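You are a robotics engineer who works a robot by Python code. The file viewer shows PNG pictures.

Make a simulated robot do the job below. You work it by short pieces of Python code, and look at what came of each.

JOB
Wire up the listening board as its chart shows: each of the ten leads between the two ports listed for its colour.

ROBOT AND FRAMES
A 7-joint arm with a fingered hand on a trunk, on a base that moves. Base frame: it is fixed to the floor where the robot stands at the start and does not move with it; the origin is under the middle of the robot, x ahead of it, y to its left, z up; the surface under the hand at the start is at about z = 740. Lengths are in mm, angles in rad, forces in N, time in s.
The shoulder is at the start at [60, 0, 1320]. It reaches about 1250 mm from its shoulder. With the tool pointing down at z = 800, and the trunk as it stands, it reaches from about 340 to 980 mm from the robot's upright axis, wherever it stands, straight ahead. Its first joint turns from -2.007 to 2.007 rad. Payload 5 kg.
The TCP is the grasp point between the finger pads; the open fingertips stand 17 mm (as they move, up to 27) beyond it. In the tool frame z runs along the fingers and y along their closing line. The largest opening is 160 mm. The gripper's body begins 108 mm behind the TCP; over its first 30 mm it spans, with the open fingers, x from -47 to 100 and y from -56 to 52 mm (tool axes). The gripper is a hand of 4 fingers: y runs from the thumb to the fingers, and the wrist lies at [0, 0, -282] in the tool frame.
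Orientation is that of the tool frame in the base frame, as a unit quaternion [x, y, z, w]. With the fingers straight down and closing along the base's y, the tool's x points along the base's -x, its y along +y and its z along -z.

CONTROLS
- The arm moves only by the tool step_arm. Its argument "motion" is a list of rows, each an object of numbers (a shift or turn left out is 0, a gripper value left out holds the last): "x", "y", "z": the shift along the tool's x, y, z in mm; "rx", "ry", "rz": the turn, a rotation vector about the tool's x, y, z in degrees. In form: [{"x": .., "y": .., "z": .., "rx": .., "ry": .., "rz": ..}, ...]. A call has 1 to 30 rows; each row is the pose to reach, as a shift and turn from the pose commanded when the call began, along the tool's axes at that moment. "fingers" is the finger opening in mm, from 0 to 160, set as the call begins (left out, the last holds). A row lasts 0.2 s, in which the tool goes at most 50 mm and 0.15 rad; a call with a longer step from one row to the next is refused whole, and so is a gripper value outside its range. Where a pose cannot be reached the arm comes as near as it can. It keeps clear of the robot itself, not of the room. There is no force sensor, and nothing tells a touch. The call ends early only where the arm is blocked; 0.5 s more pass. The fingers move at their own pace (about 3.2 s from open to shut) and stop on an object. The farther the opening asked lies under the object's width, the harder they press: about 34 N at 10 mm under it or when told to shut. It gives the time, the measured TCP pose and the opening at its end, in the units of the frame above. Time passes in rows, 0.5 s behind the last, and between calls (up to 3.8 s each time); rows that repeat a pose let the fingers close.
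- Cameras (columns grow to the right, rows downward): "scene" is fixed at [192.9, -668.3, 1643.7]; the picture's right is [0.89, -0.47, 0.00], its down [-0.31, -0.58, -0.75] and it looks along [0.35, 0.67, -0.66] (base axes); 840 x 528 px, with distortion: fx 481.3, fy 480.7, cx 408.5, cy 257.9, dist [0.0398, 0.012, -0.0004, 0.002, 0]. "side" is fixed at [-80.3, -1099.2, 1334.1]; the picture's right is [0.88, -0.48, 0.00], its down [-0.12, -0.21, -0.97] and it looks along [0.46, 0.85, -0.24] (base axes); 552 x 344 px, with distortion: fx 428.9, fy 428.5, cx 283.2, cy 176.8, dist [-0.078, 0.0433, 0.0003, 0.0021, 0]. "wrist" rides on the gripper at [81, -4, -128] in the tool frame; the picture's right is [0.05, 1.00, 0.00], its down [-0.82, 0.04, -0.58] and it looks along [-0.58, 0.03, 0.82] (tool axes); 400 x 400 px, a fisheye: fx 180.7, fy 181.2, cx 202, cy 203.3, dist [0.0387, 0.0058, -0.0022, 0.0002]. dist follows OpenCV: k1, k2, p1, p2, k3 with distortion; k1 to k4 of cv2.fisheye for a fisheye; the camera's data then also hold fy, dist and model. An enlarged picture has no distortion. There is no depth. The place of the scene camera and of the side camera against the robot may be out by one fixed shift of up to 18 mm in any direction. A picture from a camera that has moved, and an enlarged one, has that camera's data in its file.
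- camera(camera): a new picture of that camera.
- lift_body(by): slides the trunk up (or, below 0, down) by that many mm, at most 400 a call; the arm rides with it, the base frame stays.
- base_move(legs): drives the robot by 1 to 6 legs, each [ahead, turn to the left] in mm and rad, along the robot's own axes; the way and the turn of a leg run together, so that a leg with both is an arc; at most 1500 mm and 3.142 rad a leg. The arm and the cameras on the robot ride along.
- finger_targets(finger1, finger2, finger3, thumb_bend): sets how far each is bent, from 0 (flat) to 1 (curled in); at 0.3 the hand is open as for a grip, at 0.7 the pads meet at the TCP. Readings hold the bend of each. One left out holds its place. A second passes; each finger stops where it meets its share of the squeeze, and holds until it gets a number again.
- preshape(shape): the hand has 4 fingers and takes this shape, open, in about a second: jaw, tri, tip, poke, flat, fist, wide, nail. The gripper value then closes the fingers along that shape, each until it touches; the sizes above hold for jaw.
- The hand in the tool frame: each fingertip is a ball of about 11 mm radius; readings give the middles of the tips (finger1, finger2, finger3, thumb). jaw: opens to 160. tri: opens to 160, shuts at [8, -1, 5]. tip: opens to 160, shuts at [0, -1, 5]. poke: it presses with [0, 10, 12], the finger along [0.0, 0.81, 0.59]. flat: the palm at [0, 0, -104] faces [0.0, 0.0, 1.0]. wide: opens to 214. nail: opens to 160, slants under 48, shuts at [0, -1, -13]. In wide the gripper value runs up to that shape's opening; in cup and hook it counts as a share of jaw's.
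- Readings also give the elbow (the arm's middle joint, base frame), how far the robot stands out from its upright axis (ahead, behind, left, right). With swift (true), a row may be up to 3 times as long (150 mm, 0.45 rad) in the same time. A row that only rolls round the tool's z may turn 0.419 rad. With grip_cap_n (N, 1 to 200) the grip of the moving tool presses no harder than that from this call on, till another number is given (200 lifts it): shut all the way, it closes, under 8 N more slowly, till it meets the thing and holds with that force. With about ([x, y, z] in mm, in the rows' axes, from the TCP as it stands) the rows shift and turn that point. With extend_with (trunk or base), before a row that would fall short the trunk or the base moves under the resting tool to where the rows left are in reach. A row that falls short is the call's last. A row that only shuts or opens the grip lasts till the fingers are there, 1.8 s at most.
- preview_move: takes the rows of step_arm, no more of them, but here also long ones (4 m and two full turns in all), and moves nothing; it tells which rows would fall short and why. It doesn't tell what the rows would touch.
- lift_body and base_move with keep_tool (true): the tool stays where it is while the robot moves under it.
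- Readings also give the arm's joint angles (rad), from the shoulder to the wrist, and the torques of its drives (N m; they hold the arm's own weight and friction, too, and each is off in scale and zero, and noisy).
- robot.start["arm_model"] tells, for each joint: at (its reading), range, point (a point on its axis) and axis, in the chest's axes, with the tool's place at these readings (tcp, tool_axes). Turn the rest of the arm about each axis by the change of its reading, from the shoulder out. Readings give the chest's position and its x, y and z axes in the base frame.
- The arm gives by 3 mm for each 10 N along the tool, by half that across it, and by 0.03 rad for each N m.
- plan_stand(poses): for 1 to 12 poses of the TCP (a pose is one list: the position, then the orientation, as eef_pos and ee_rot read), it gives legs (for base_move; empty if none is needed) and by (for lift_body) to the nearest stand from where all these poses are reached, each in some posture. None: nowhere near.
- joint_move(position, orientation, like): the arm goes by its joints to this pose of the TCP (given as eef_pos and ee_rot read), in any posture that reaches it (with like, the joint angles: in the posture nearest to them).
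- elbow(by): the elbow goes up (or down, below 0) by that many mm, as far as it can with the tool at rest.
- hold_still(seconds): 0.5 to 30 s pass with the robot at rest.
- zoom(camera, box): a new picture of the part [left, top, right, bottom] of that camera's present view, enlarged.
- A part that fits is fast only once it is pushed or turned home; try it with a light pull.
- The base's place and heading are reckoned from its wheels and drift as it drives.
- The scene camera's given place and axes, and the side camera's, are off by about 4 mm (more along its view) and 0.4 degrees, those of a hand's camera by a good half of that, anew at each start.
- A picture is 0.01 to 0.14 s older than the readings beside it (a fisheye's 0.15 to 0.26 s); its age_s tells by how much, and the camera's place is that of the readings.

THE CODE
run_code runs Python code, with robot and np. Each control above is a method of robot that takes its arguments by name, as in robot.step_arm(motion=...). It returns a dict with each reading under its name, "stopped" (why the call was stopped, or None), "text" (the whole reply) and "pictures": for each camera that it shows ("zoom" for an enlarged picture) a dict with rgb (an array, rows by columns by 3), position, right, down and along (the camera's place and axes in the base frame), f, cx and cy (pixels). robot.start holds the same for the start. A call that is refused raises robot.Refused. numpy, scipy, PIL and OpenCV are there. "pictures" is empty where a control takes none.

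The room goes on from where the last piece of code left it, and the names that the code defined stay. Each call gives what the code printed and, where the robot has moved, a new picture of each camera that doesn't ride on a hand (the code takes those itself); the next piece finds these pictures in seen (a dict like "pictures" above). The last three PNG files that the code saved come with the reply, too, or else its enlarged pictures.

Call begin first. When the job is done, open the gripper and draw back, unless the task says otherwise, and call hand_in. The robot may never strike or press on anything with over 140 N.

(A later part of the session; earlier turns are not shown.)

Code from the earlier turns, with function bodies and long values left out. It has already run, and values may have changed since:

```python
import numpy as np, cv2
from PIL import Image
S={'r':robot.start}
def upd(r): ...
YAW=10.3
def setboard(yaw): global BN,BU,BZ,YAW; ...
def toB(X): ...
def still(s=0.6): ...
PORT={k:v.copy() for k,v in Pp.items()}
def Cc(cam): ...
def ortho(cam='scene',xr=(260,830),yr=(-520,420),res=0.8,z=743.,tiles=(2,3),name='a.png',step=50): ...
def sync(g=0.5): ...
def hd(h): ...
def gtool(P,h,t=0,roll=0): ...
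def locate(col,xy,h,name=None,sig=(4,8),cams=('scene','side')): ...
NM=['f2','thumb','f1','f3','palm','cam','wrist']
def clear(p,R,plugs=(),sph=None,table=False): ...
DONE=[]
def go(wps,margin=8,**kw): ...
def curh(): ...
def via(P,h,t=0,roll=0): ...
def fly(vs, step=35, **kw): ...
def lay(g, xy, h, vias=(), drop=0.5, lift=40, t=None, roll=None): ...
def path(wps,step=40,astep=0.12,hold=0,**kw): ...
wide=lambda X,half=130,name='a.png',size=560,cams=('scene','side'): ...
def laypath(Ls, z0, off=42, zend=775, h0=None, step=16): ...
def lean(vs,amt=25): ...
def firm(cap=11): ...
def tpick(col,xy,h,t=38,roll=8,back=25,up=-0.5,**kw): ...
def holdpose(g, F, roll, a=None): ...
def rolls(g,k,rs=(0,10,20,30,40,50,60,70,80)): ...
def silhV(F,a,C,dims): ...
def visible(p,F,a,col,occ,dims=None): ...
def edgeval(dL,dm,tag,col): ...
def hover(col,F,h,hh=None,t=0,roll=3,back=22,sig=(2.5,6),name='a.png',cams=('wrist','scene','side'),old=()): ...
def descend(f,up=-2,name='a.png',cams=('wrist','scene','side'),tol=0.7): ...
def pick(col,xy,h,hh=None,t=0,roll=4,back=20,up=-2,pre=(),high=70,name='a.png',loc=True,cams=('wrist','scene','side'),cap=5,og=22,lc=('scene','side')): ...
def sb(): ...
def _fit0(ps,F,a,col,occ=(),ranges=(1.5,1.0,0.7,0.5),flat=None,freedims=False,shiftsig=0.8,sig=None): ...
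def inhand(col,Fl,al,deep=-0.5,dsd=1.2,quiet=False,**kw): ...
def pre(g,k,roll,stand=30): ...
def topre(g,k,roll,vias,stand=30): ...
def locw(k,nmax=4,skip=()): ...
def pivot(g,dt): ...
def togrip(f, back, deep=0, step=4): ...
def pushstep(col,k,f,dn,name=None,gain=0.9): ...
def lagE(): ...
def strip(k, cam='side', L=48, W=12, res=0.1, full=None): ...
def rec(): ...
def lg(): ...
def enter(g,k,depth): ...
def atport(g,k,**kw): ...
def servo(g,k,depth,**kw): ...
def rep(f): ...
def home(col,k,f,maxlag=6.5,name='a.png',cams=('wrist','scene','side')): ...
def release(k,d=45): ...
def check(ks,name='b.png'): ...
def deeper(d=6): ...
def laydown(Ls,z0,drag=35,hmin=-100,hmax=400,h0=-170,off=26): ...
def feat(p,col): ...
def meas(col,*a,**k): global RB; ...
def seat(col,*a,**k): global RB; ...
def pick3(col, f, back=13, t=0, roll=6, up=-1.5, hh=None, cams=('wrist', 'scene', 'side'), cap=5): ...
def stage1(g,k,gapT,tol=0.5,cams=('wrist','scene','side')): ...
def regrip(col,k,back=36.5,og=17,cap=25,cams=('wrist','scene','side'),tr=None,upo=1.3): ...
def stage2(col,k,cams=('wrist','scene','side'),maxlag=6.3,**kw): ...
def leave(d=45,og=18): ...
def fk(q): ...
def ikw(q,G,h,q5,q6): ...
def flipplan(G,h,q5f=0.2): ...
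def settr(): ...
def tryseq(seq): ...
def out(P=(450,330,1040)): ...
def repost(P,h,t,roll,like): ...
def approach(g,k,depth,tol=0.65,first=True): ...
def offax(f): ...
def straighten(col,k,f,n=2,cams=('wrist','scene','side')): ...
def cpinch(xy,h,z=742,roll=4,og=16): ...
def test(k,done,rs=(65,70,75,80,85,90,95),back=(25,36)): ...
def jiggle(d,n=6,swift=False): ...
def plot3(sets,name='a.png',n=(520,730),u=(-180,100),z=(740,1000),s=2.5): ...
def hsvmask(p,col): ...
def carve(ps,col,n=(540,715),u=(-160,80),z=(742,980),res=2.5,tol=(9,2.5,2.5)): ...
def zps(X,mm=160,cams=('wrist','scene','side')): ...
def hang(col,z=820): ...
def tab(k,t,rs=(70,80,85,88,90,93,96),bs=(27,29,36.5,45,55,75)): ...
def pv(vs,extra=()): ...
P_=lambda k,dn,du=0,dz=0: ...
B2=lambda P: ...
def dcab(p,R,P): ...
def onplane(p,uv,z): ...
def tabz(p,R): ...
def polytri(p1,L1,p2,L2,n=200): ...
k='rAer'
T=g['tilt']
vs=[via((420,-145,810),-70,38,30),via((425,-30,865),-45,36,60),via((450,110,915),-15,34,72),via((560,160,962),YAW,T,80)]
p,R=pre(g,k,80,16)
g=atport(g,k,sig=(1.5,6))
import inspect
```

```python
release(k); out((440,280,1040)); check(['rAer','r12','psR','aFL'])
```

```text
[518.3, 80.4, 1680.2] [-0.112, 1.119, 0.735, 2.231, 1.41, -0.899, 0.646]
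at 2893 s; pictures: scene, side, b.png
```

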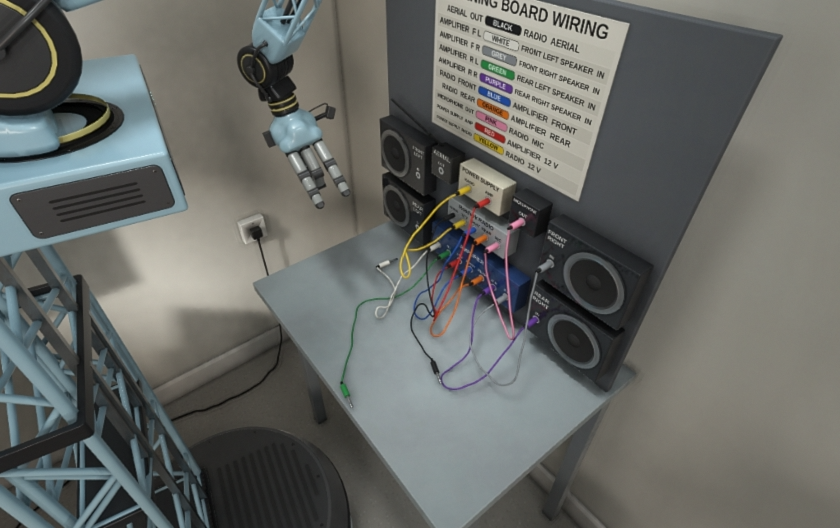

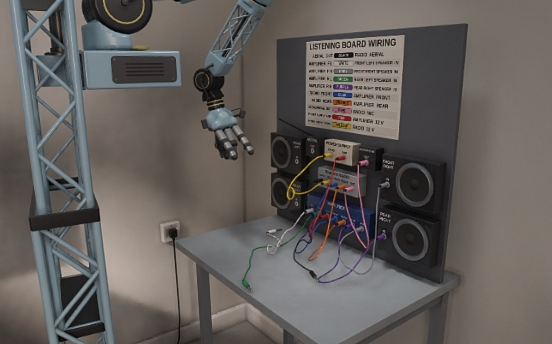

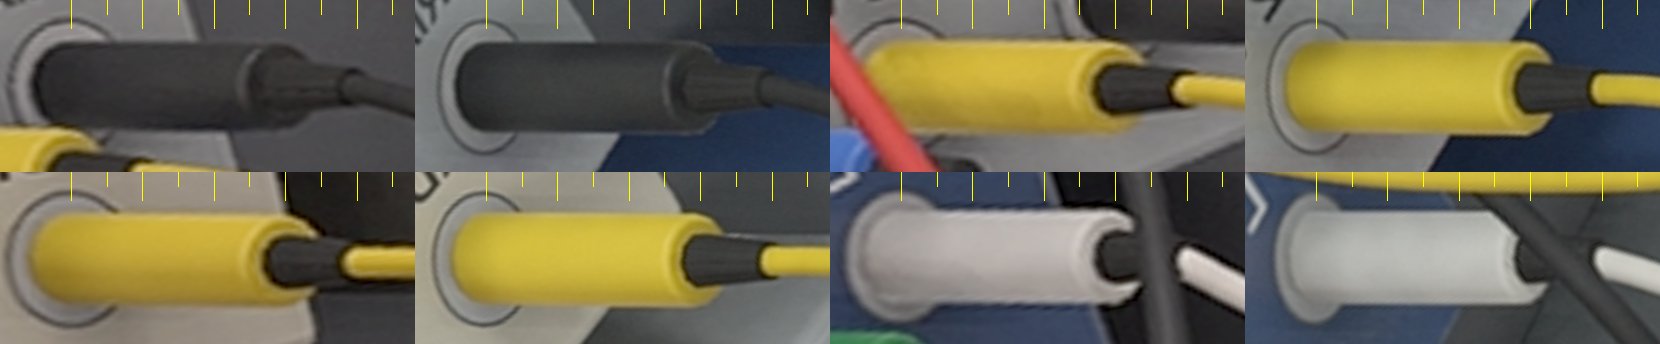

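```python
wide((580,-10,830),half=190,size=820,name='a.png')
ortho(yr=(-350,370),xr=(280,760),res=0.6,name='b.png')
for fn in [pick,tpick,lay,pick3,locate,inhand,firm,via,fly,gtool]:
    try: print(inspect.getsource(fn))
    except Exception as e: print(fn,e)
```

```text
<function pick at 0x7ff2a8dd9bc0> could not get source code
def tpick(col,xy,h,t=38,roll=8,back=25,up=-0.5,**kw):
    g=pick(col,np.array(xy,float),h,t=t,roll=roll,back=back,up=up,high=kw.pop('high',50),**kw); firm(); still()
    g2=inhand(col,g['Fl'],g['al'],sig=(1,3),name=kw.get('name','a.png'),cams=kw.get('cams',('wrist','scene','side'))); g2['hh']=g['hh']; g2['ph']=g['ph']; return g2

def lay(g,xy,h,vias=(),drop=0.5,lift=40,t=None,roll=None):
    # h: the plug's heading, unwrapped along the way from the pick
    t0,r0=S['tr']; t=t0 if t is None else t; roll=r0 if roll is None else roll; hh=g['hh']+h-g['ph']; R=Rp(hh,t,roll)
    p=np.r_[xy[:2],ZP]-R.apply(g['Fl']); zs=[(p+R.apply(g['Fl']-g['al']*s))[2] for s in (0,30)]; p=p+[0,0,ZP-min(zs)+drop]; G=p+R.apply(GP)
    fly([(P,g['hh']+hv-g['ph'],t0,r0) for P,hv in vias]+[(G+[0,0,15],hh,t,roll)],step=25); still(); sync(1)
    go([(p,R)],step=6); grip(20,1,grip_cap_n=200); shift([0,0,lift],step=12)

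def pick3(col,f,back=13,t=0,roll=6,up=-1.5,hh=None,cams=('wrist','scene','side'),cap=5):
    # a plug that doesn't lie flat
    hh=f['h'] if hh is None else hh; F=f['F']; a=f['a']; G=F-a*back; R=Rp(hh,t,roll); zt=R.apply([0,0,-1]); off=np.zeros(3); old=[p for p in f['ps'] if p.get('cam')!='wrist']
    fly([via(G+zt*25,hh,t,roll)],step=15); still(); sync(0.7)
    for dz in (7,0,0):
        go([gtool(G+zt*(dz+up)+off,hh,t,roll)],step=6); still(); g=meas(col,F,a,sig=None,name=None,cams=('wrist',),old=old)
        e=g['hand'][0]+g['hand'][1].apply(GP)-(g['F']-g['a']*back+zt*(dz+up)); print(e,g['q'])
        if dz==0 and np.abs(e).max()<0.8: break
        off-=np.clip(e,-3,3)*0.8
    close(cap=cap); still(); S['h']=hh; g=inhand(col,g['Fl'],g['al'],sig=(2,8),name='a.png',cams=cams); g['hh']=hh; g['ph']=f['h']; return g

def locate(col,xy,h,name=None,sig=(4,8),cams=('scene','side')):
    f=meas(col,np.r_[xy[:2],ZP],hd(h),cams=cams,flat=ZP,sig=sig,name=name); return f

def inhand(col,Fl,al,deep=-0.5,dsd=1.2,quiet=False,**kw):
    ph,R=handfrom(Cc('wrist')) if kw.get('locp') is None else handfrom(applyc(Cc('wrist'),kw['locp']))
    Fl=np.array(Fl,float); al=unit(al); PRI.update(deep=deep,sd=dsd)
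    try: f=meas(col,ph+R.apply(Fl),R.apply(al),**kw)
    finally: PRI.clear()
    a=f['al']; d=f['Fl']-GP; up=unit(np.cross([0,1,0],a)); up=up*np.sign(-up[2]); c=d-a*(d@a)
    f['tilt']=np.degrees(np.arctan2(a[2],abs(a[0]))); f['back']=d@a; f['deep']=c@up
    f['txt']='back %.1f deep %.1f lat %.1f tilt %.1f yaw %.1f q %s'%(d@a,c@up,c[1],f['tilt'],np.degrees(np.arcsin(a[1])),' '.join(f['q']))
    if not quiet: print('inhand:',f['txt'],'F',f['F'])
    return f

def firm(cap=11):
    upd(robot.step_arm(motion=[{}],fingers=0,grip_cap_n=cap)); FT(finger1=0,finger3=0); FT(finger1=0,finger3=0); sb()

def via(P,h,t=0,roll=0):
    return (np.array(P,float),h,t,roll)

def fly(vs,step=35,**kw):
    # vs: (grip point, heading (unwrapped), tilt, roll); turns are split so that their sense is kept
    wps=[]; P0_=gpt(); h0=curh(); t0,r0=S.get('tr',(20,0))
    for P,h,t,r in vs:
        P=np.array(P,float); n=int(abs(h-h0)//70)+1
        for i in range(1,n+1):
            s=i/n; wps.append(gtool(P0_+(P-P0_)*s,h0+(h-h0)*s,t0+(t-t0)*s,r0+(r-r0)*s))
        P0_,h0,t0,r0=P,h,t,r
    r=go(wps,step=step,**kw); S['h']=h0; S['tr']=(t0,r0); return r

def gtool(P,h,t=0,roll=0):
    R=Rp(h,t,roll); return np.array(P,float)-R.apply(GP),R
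at 2893 s; pictures: a.png, b.png
```

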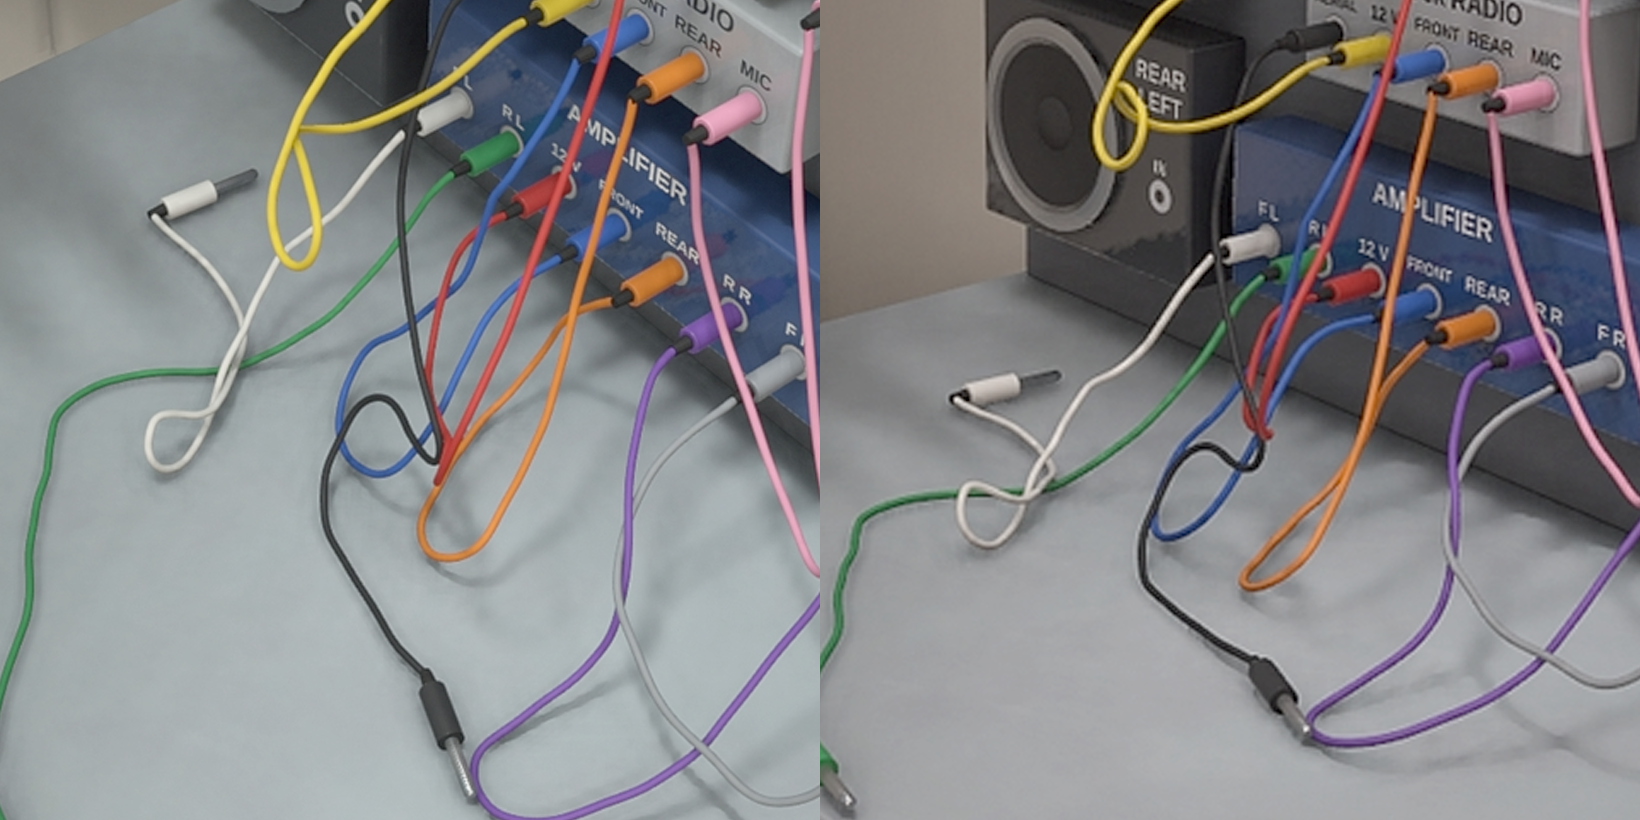

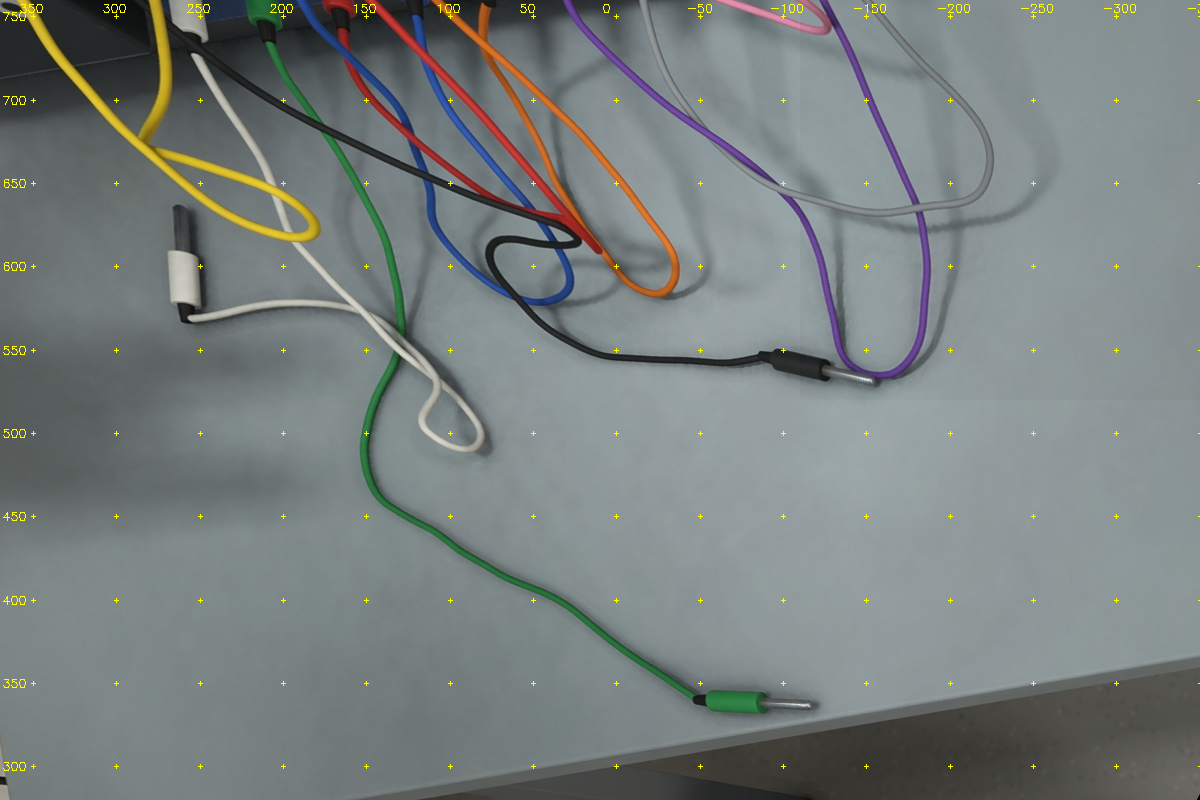

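```python
f=locate('black',(537,-125),-102,name='b.png'); print(f['F'],f['h'],f['q'])
```

```text
(col, xy, h, hh=None, t=0, roll=4, back=20, up=-2, pre=(), high=70, name='a.png', loc=True, cams=('wrist', 'scene', 'side'), cap=5, og=22, lc=('scene', 'side'))
[ 536.9 -127.2  746.1] -103.00732542569529 ['52/77', '52/72']
at 2893 s; pictures: b.png
```

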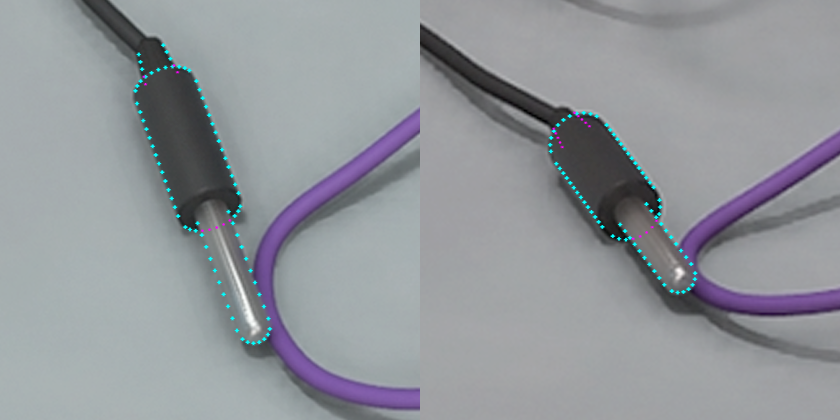

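```python
ps=zps((560,0,880),230)
C={}
for c in ('red','yellow','orange','blue','purple','white'):
    try:
        C[c]=carve(ps,c,n=(470,700),u=(-300,120),z=(742,1080),res=3,tol=(9,2.5,2.5)); print(c,len(C[c]))
    except Exception as e: print(c,e)
cc=dict(red=(220,0,0),yellow=(220,200,0),orange=(255,130,0),blue=(0,0,255),purple=(130,0,180),white=(150,150,150))
plot3([(C[c],cc[c]) for c in C],n=(450,730),u=(-300,140),z=(740,1090),s=1.5,name='a.png')
Image.fromarray(ps[0]['rgb']).save('b.png')
print(toB(f['F']))
```

```text
red 2077
yellow 1418
orange 1629
blue 3315
purple 716
white 'white'
[ 508.1 -215.3  746.1]
at 2893 s; pictures: a.png, b.png
```

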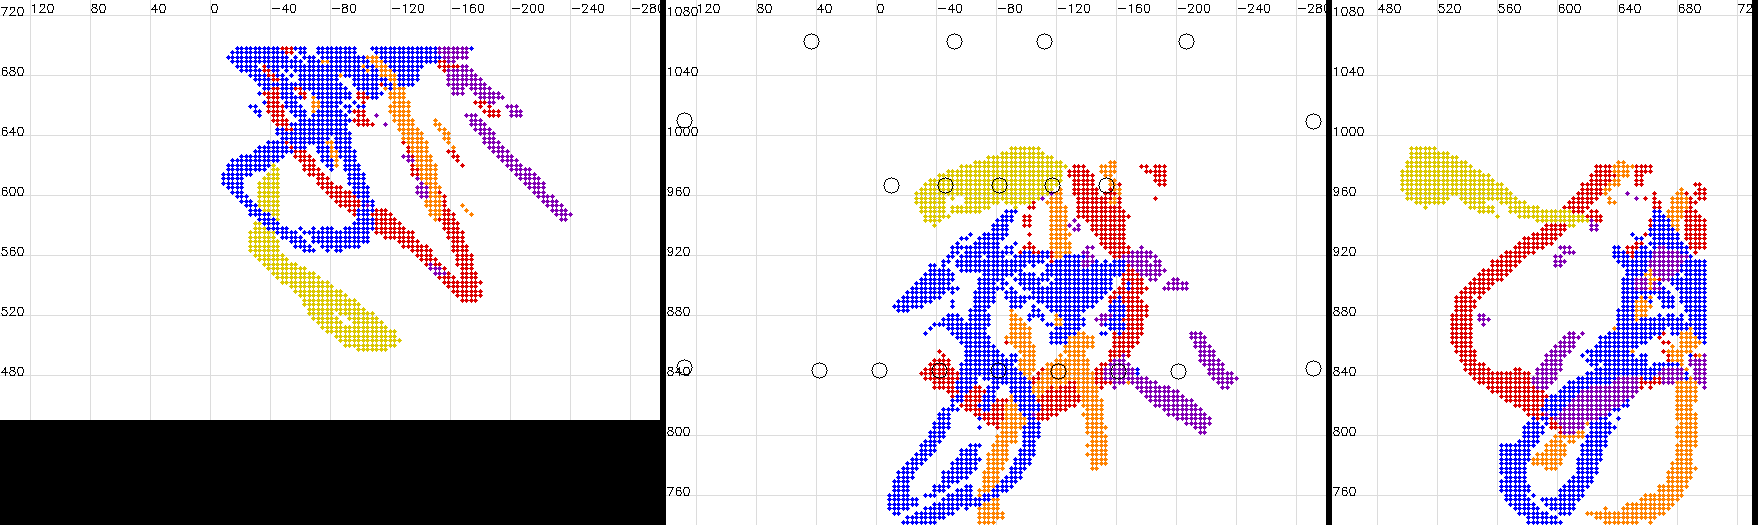

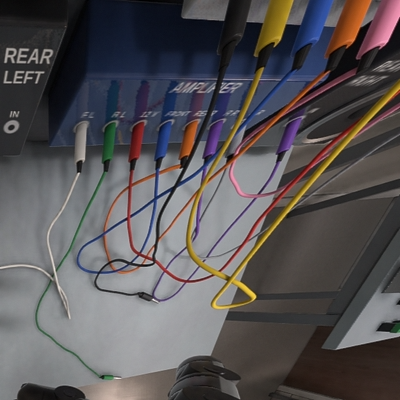

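```python
PR=C['red']; PY=C['yellow']
for hh,t,roll in [(-103,0,4),(-103,-10,4),(-103,10,4),(-103,20,4),(-103,0,0),(-103,0,-4),(-103,39,8),(-103,39,0),(-103,39,-8),(-75,39,0),(-70,39,8),(-70,39,0),(-70,39,-8),(-60,39,0)]:
    G=f['F']-hd(f['h'])*(23 if t>30 else 13)
    p,R=gtool(G,hh,t,roll)
    print(hh,t,roll,'red',dcab(p,R,PR),'yel',dcab(p,R,PY),'blue',dcab(p,R,C['blue']),'clear %.0f %s'%clear(p,R,DONE,table=True))
print(NM)
```

```text
-103 0 4 red -20 palm yel 22 wrist blue 83 palm clear 5 thumb
-103 -10 4 red 3 palm yel 60 wrist blue 104 palm clear 4 thumb
-103 10 4 red -29 wrist yel -8 wrist blue 61 palm clear 4 thumb
-103 20 4 red -34 wrist yel -25 wrist blue 39 palm clear 4 thumb
-103 0 0 red -14 palm yel 13 wrist blue 84 palm clear 6 thumb
-103 0 -4 red -15 palm yel 8 wrist blue 86 palm clear 1 f1
-103 39 8 red -14 palm yel -62 wrist blue -31 wrist clear -22 wrist
-103 39 0 red -20 palm yel -65 wrist blue -8 palm clear -12 f3
-103 39 -8 red -18 palm yel -66 wrist blue -0 palm clear -30 f3
-75 39 0 red -3 thumb yel -25 wrist blue 22 thumb clear -12 f3
-70 39 8 red -17 cam yel -34 wrist blue 15 thumb clear 0 thumb
-70 39 0 red -0 cam yel -19 wrist blue 22 thumb clear -12 f3
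-70 39 -8 red 4 thumb yel -2 wrist blue 29 thumb clear -30 f3
-60 39 0 red 2 cam yel -5 wrist blue 22 thumb clear -12 f3
['f2', 'thumb', 'f1', 'f3', 'palm', 'cam', 'wrist']
at 2893 s; pictures: none, as the robot has not moved
```

```python
for hh,t,roll in [(-103,-15,4),(-103,-18,4),(-103,-22,4)]:
    G=f['F']-hd(f['h'])*17
    p,R=gtool(G,hh,t,roll)
    print(hh,t,roll,'red',dcab(p,R,PR),'yel',dcab(p,R,PY),'pur',dcab(p,R,C['purple']),'clear %.0f %s'%clear(p,R,DONE,table=True))
for xy,hh in [((440,-70),-95),((440,-70),-80),((440,-70),-110),((450,-40),-80),((450,-40),-95),((420,-40),-110)]:
    G=np.r_[xy,746]-hd(hh)*23
    p,R=gtool(G,hh,39,8); print(xy,hh,'red',dcab(p,R,PR),'yel',dcab(p,R,PY))
G=f['F']-hd(f['h'])*17
vs=[via((390,120,1020),-40,5,6),via((400,-120,960),-103,-18,4),via((470,-150,860),-103,-18,4),via(G+[0,-20,60],-103,-18,4),via(G,-103,-18,4)]
print(pv(vs))
```

```text
-103 -15 4 red 10 palm yel 76 wrist pur 17 thumb clear 4 thumb
-103 -18 4 red 16 palm yel 88 wrist pur 19 thumb clear 4 thumb
-103 -22 4 red 25 palm yel 101 palm pur 23 thumb clear 4 thumb
(440, -70) -95 red 70 thumb yel 16 wrist
(440, -70) -80 red 88 cam yel 60 cam
(440, -70) -110 red 48 palm yel -30 wrist
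(450, -40) -80 red 88 thumb yel 54 cam
(450, -40) -95 red 71 thumb yel 32 wrist
(420, -40) -110 red 78 palm yel 6 wrist
every row is in reach
at 2893 s; pictures: scene, side
```

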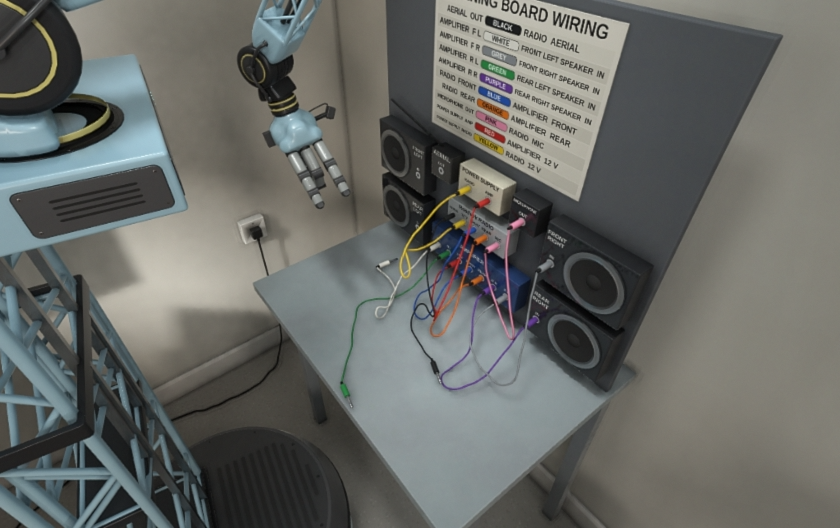

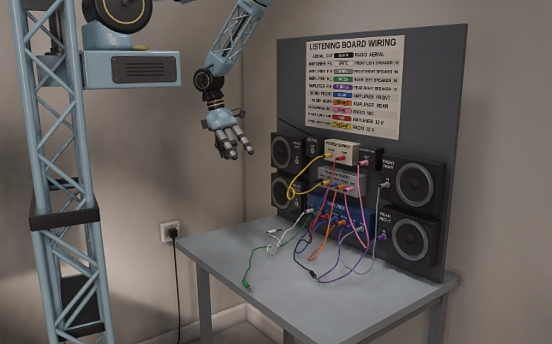

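```python
g=pick('black',f['F'][:2],f['h'],hh=-103,t=-18,roll=4,back=17,og=22,up=-1.5,high=40,pre=vs[:3])
print(S['r']['joint angles'],S['r']['elbow'])
```

```text
black F [ 536.9 -127.2  746.1] h -103.0 e -0.0 q ['56/77', '54/71'] sh [] sd [0.1 0.2 0.1 0.3 0.2]
black F [ 536.9 -127.3  746.1] h -102.9 e -0.0 q ['66/74', '58/77', '55/71'] sh [-2.   1.3  0.7] sd [0.1 0.2 0.1 0.2 0.2]
descend  [ 0.1 -1.2  1. ] 54/72 [ 0.9 -0.7  0.2] 54/71 [ 0.  -0.5  0.6] 59/72
t 2908.5 [0.09, 0.74, 0.09, 0.59] [[117, -10], [12, -12], [117, -9], [-17, -14]]
inhand: back 17.3 deep 1.2 lat -0.4 tilt -16.1 yaw -0.4 q 44/46 36/36 35/45 F [ 537.2 -128.1  756.1]
[0.421, 1.492, 0.028, 1.703, 1.292, 0.274, 1.665] [517.9, -203.0, 1482.0]
at 2909 s; pictures: scene, side, a.png
```

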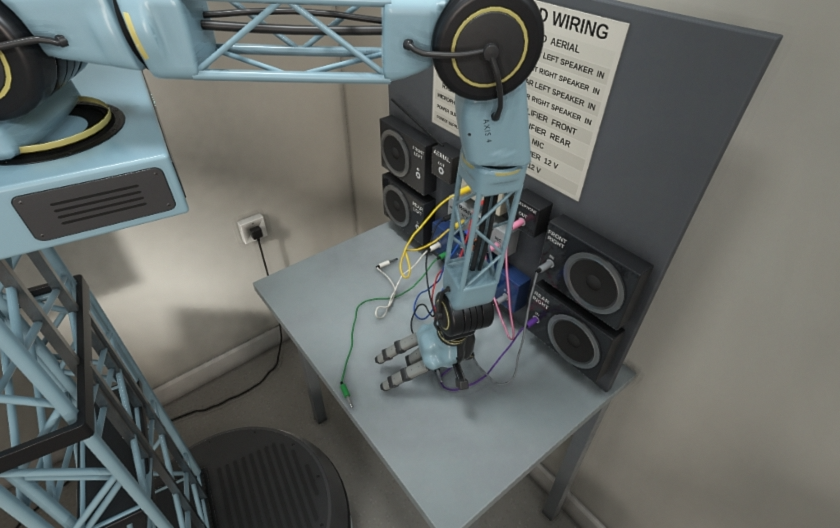

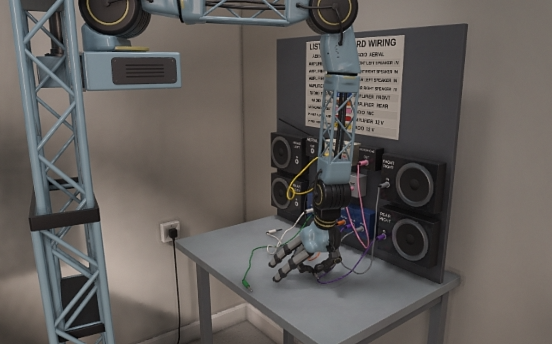

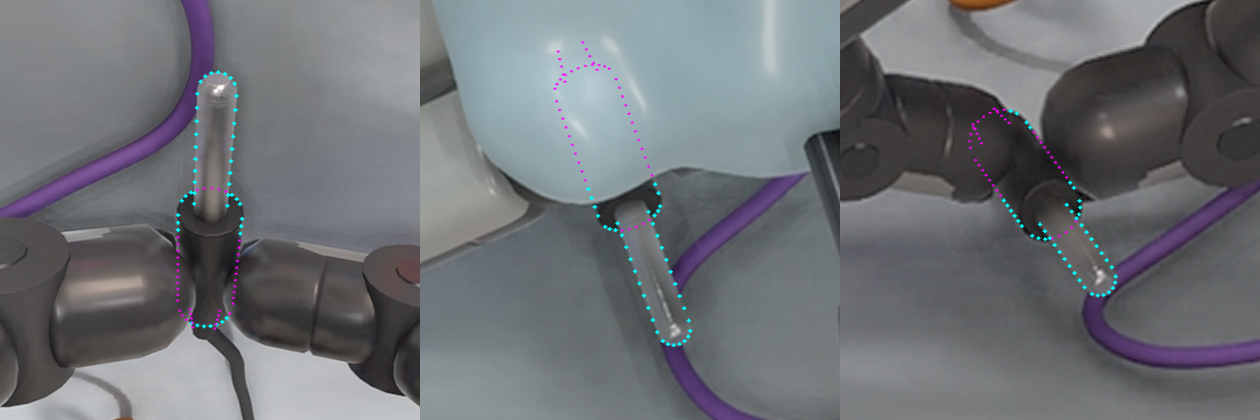

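```python
print(g['hh'],g['ph'],curh())
lay(g,(440,-65),-92,vias=[((500,-112,765),-100),((450,-80,765),-95)],drop=0.3,lift=35)
still()
f=locate('black',(440,-65),-92,name='b.png',cams=('wrist','side')); print(f['F'],f['h'],f['q'])
```

```text
-102.91588163155865 -102.92320705725393 -102.91588163155865
[419.3 -60.2 746.1] -107.33002318348774 ['62/74', '51/72']
at 2916 s; pictures: scene, side, b.png
```

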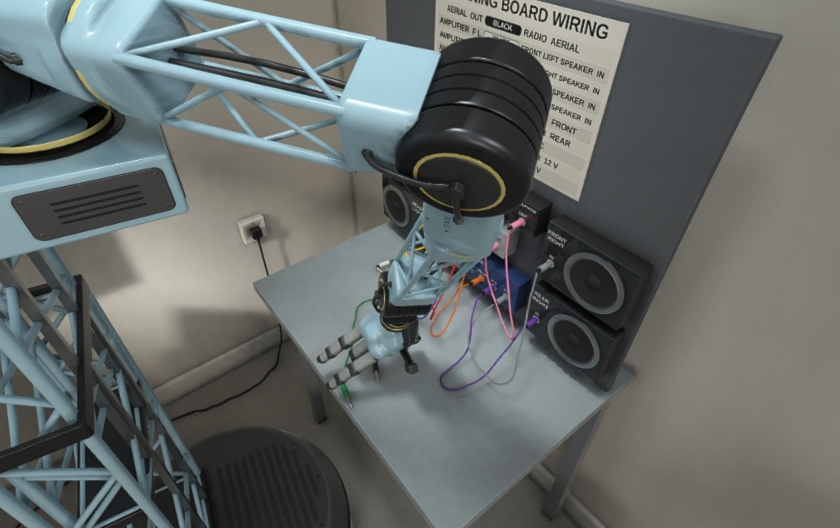

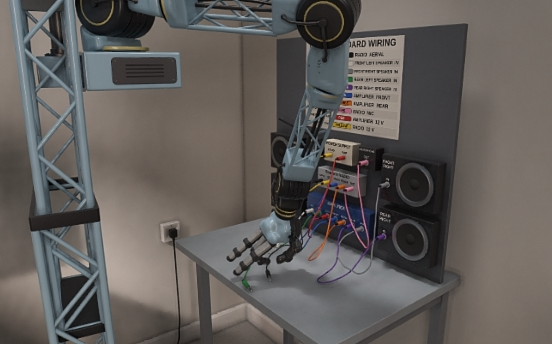

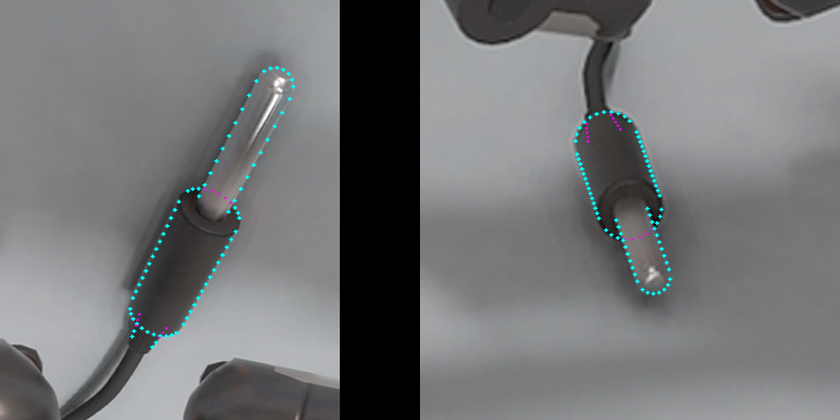

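```python
fly([via((390,-30,860),-90,20,8)],step=20); upd(robot.hold_still(seconds=2)); sync(1)
f=locate('black',f['F'][:2],f['h'],name='b.png',cams=('wrist','side')); print(f['F'],f['h'],f['q'])
print(S['r']['joint angles'])
for hh in (-107,-100,-95,-90):
    G=f['F']-hd(f['h'])*23
    p,R=gtool(G,hh,39,8); print(hh,'red',dcab(p,R,PR),'yel',dcab(p,R,PY))
Image.fromarray(Cc('wrist')['rgb']).resize((800,800)).save('a.png')
```

```text
[419.3 -60.5 746. ] -107.61924998180906 ['68/87', '52/72']
[0.506, 1.548, 0.55, 2.161, 1.148, -1.068, 1.742]
-107 red 74 palm yel -1 wrist
-100 red 82 thumb yel 19 wrist
-95 red 86 thumb yel 33 wrist
-90 red 90 thumb yel 48 wrist
at 2920 s; pictures: scene, side, b.png, a.png
```

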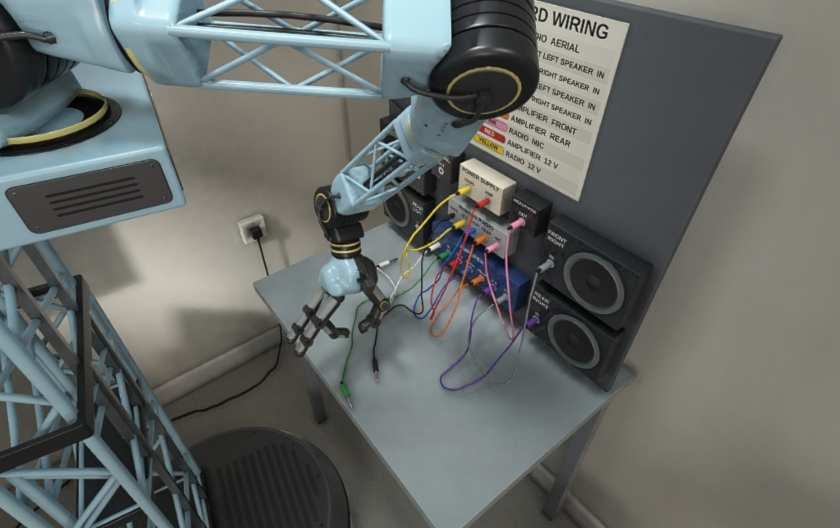

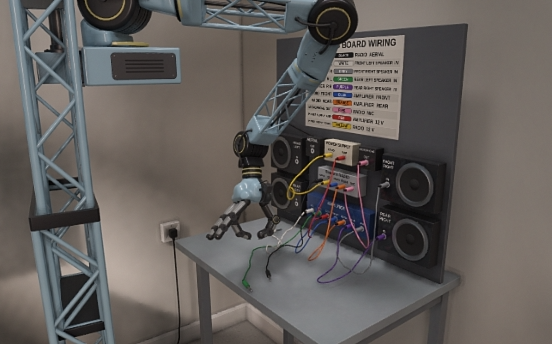

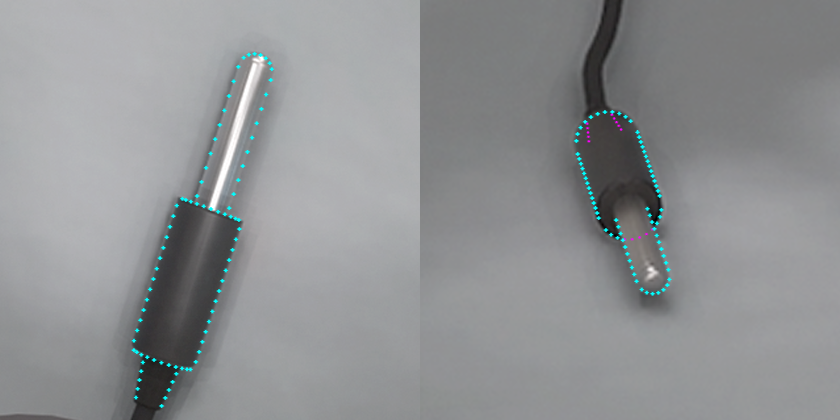

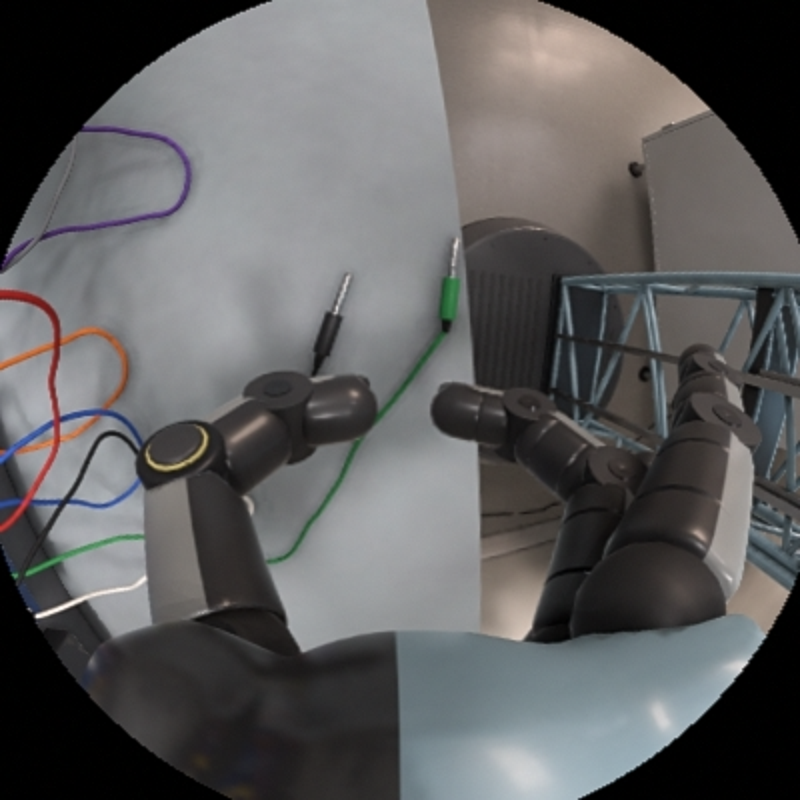

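```python
g=tpick('black',f['F'][:2],f['h'],hh=-99,back=23.5,roll=9,t=39,high=40,og=24,pre=[via((405,-25,820),-99,39,9)],lc=('wrist','side'))
print(S['r']['joint angles'],S['r']['elbow']); k='aer'; T=g['tilt']; tab(k,T,rs=(60,65,70,75,80,85,90))
```

```text
black F [419.4 -60.3 746.1] h -107.6 e -0.0 q ['67/87', '51/72'] sh [ 0.4  0.6 -0. ] sd [0.2 0.6 0.1 0.2 0.2]
Traceback (most recent call last):
  File "code73", line 38, in hover
    f=meas(col,F,hd(h),flat=ZP,sig=(1,2) if old else sig,name=name,cams=('wrist',) if old else cams,old=old); pf(f)
  File "code141", line 6, in meas
    global RB; RB=RBS.get(col,6.15); return _meas(col,*a,**k)
                                            ~~~~~^^^^^^^^^^^^
  File "code73", line 29, in meas
    f=fitplug(ps+list(old),F,a,col,occ=oc,**kw)
  File "code32", line 24, in fitplug
    if len(f['sh']): f['sh']=f['sh']+s0
                             ~~~~~~~^~~
ValueError: operands could not be broadcast together with shapes (6,) (3,)
at 2924 s; pictures: scene, side, 10285_zoom.png, 10287_zoom.png, 10296_zoom.png
```

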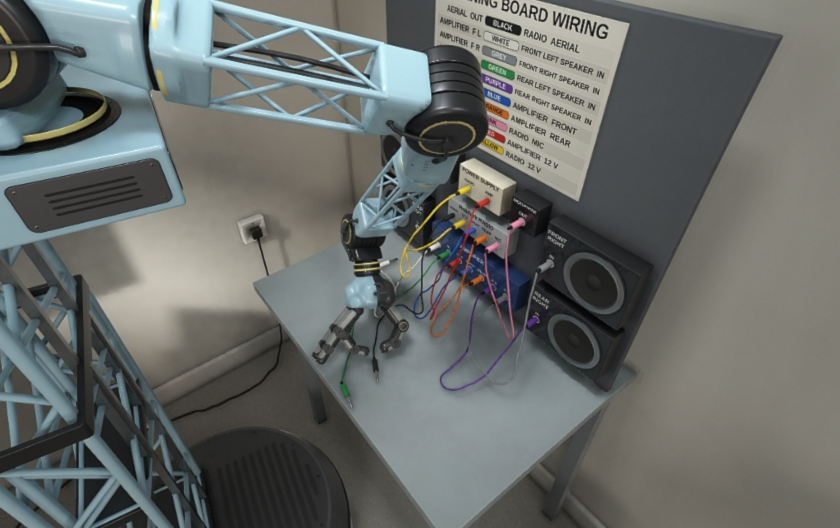

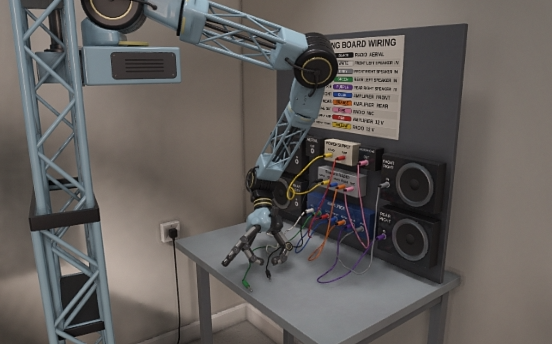

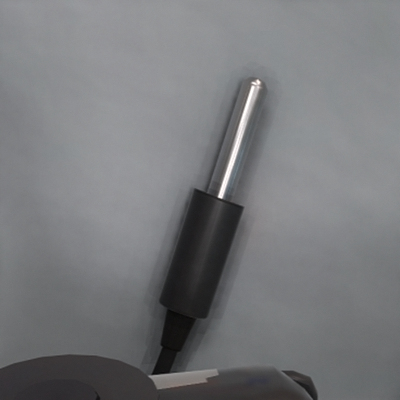

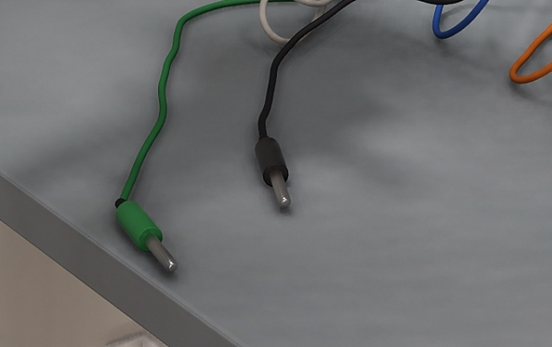

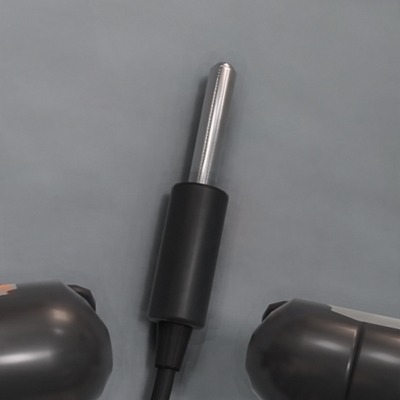

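```python
g=tpick('black',f['F'][:2],f['h'],hh=-99,back=23.5,roll=9,t=39,high=40,og=24)
print(S['r']['joint angles'],S['r']['elbow']); k='aer'; T=g['tilt']; tab(k,T,rs=(60,65,70,75,80,85,90))
```

```text
black F [419.3 -59.8 746.1] h -107.7 e -0.0 q ['61/77', '42/72'] sh [] sd [0.1 0.3 0.1 0.3 0.2]
black F [419.3 -59.8 746.1] h -107.5 e -0.0 q ['72/82', '60/77', '39/72'] sh [-0.4  0.2 -0.1] sd [0.1 0.2 0.1 0.2 0.2]
descend  [ 2.1 -0.4  0.4] 73/85 [ 1.1 -0.   1. ] 72/85 [1.  0.2 1.3] 70/85
t 2934.1 [0.09, 0.74, 0.09, 0.58] [[116, -8], [11, -11], [117, -8], [-18, -14]]
inhand: back 25.8 deep -0.8 lat -1.8 tilt 41.3 yaw 4.6 q 57/62 47/55 47/59 F [420.6 -62.3 755.4]
t 2937.2 [0.01, 0.74, 0.0, 0.58] [[125, -15], [11, -11], [126, -16], [-18, -12]]
inhand: back 26.1 deep -1.1 lat -1.7 tilt 41.5 yaw 5.7 q 55/60 46/55 43/58 F [419.8 -62.5 754.9]
[0.293, 1.775, 0.515, 1.728, 1.389, -1.239, 1.703] [526.6, -117.9, 1359.2]
60 ['22 thumb', '24 thumb', '32 thumb', '40 thumb', '50 thumb', '70 thumb']
65 ['22 thumb', '24 thumb', '32 thumb', '40 thumb', '50 thumb', '70 thumb']
70 ['22 thumb', '24 thumb', '32 thumb', '40 thumb', '50 thumb', '70 thumb']
75 ['22 thumb', '24 thumb', '32 thumb', '40 thumb', '50 thumb', '70 thumb']
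80 ['22 thumb', '24 thumb', '32 thumb', '40 thumb', '50 thumb', '70 thumb']
85 ['22 thumb', '24 thumb', '32 thumb', '40 thumb', '50 thumb', '70 thumb']
90 ['22 thumb', '24 thumb', '32 thumb', '40 thumb', '50 thumb', '70 thumb']
at 2938 s; pictures: scene, side, a.png
```

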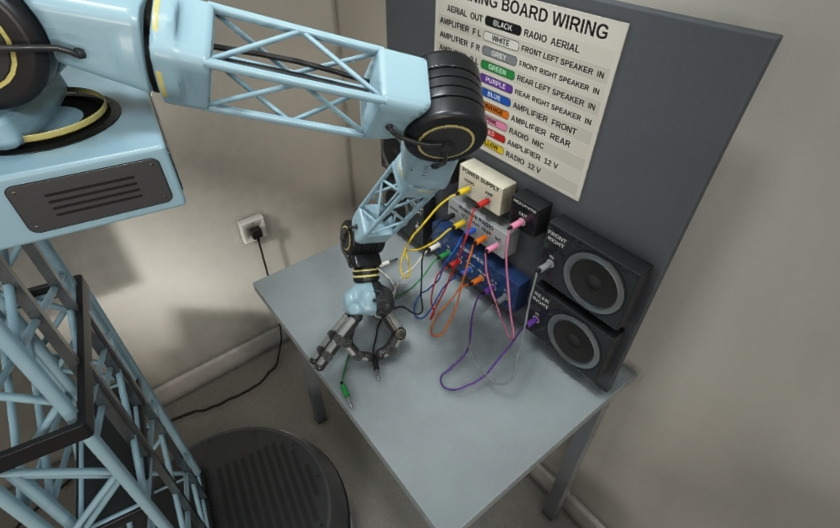

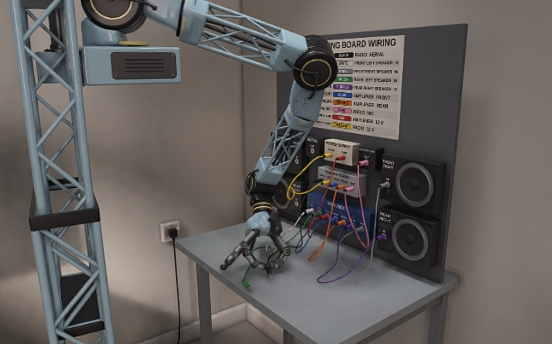

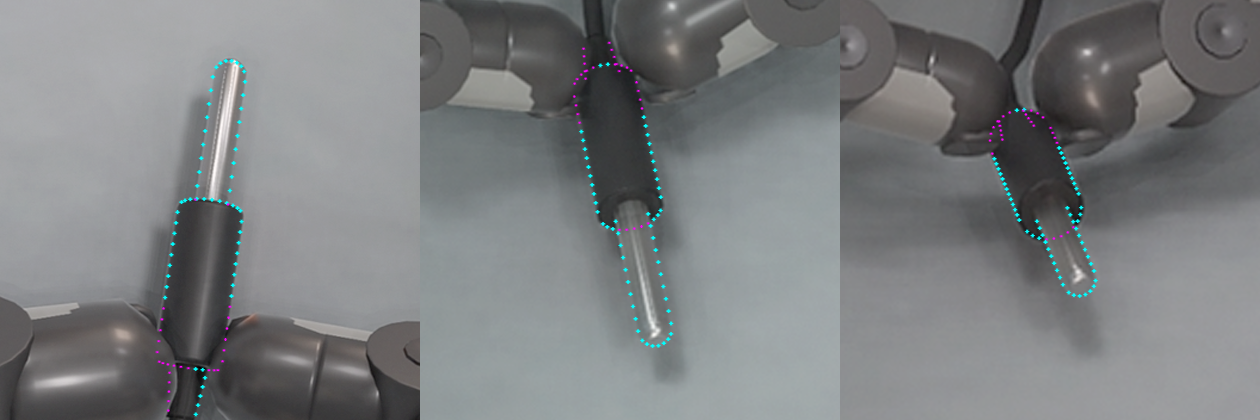

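```python
g['hh']=curh(); g['ph']=g['hh']-5.7
lay(g,(420,-62),g['ph'],drop=0.3,lift=25); still()
f=locate('black',(420,-62),-105,name='b.png'); print(f['F'],f['h'],f['q'])
g=tpick('black',f['F'][:2],f['h'],hh=max(f['h'],-103),back=21,roll=9,t=39,high=25,og=24)
```

```text
[417.8 -60.8 746.1] -107.40911808766334 ['57/76', '54/72']
black F [417.8 -60.8 746.1] h -107.3 e -0.0 q ['58/75', '48/72'] sh [] sd [0.1 0.2 0.1 0.3 0.2]
black F [417.8 -60.8 746.1] h -107.3 e 0.0 q ['69/84', '55/75', '46/72'] sh [-0.5  0.   0.3] sd [0.1 0.2 0.1 0.2 0.2]
descend  [0.4 0.5 1.1] 71/85 [ 1.1 -0.9  1.6] 69/85 [ 0.7 -0.2  0.6] 65/85
t 2953.6 [0.13, 0.74, 0.09, 0.58] [[111, -3], [12, -10], [118, -10], [-18, -14]]
inhand: back 22.8 deep -0.2 lat -1.1 tilt 38.7 yaw 2.6 q 59/62 47/52 44/59 F [419.1 -62.6 755.4]
t 2956.7 [0.03, 0.74, 0.0, 0.59] [[122, -12], [12, -10], [127, -16], [-17, -13]]
inhand: back 23.1 deep -0.5 lat -0.8 tilt 38.4 yaw 3.0 q 61/62 46/52 44/57 F [418.4 -62.9 755.3]
at 2957 s; pictures: scene, side, b.png, a.png
```

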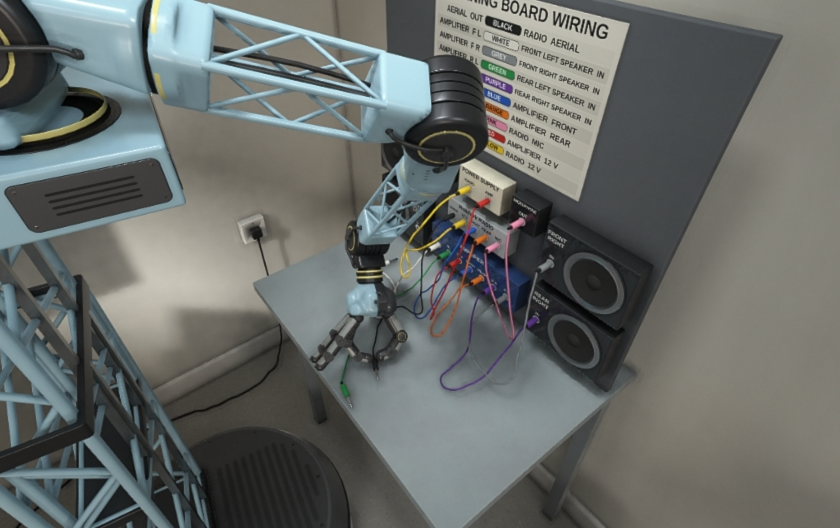

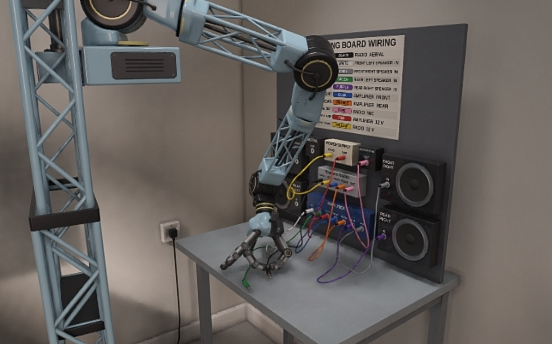

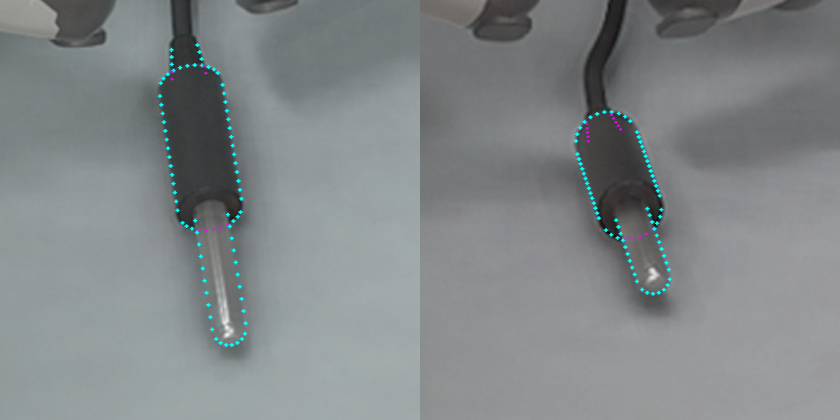

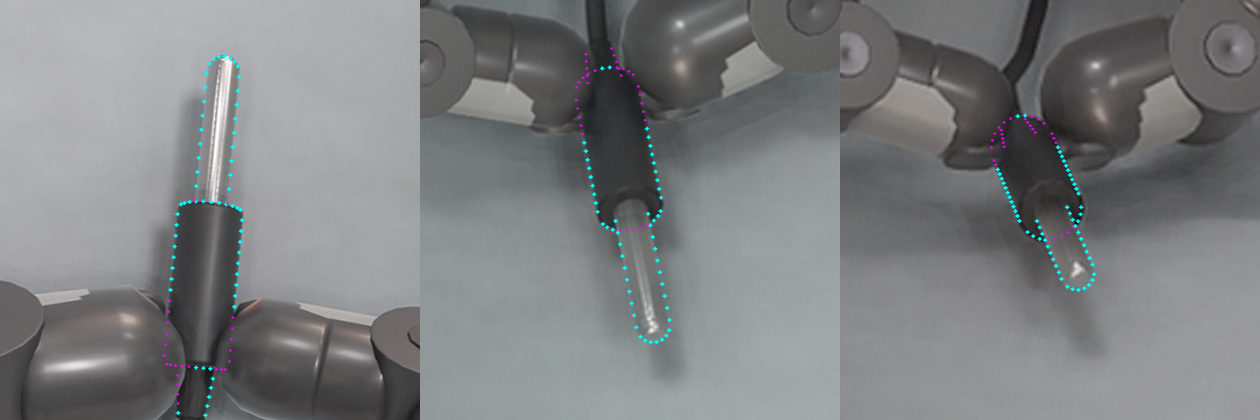

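```python
k='aer'; T=g['tilt']; g['col']='black'
vs=[via((400,-10,810),-85,T,12),via((400,60,850),-55,T,28),via((430,140,910),-25,T,52),via((490,180,990),0,T,68),via((570,175,1055),YAW,T,75)]
for v in vs:
    p,R=gtool(*v); print('yel',dcab(p,R,PY),'red',dcab(p,R,PR),'%.0f %s'%clear(p,R,DONE,table=True))
print(pv(vs,[pre(g,k,75,16)]))
tab(k,T,rs=(65,75,80))
for b in (36,55,75):
    print(dcab(*gtool(PORT[k]-BN*b,YAW,T,75),PY))
```

```text
yel 56 cam red 115 thumb 62 thumb
yel 94 cam red 177 thumb 91 thumb
yel 122 f1 red 222 thumb 134 thumb
yel 135 f2 red 235 thumb 179 cam
yel 129 thumb red 214 thumb 125 cam
every row is in reach
65 ['22 thumb', '24 thumb', '31 thumb', '40 thumb', '50 thumb', '70 thumb']
75 ['20 cam', '22 cam', '30 cam', '38 cam', '48 cam', '68 cam']
80 ['20 cam', '22 cam', '30 cam', '38 cam', '48 cam', '68 cam']
134 thumb
127 thumb
121 thumb
at 2957 s; pictures: scene, side
```

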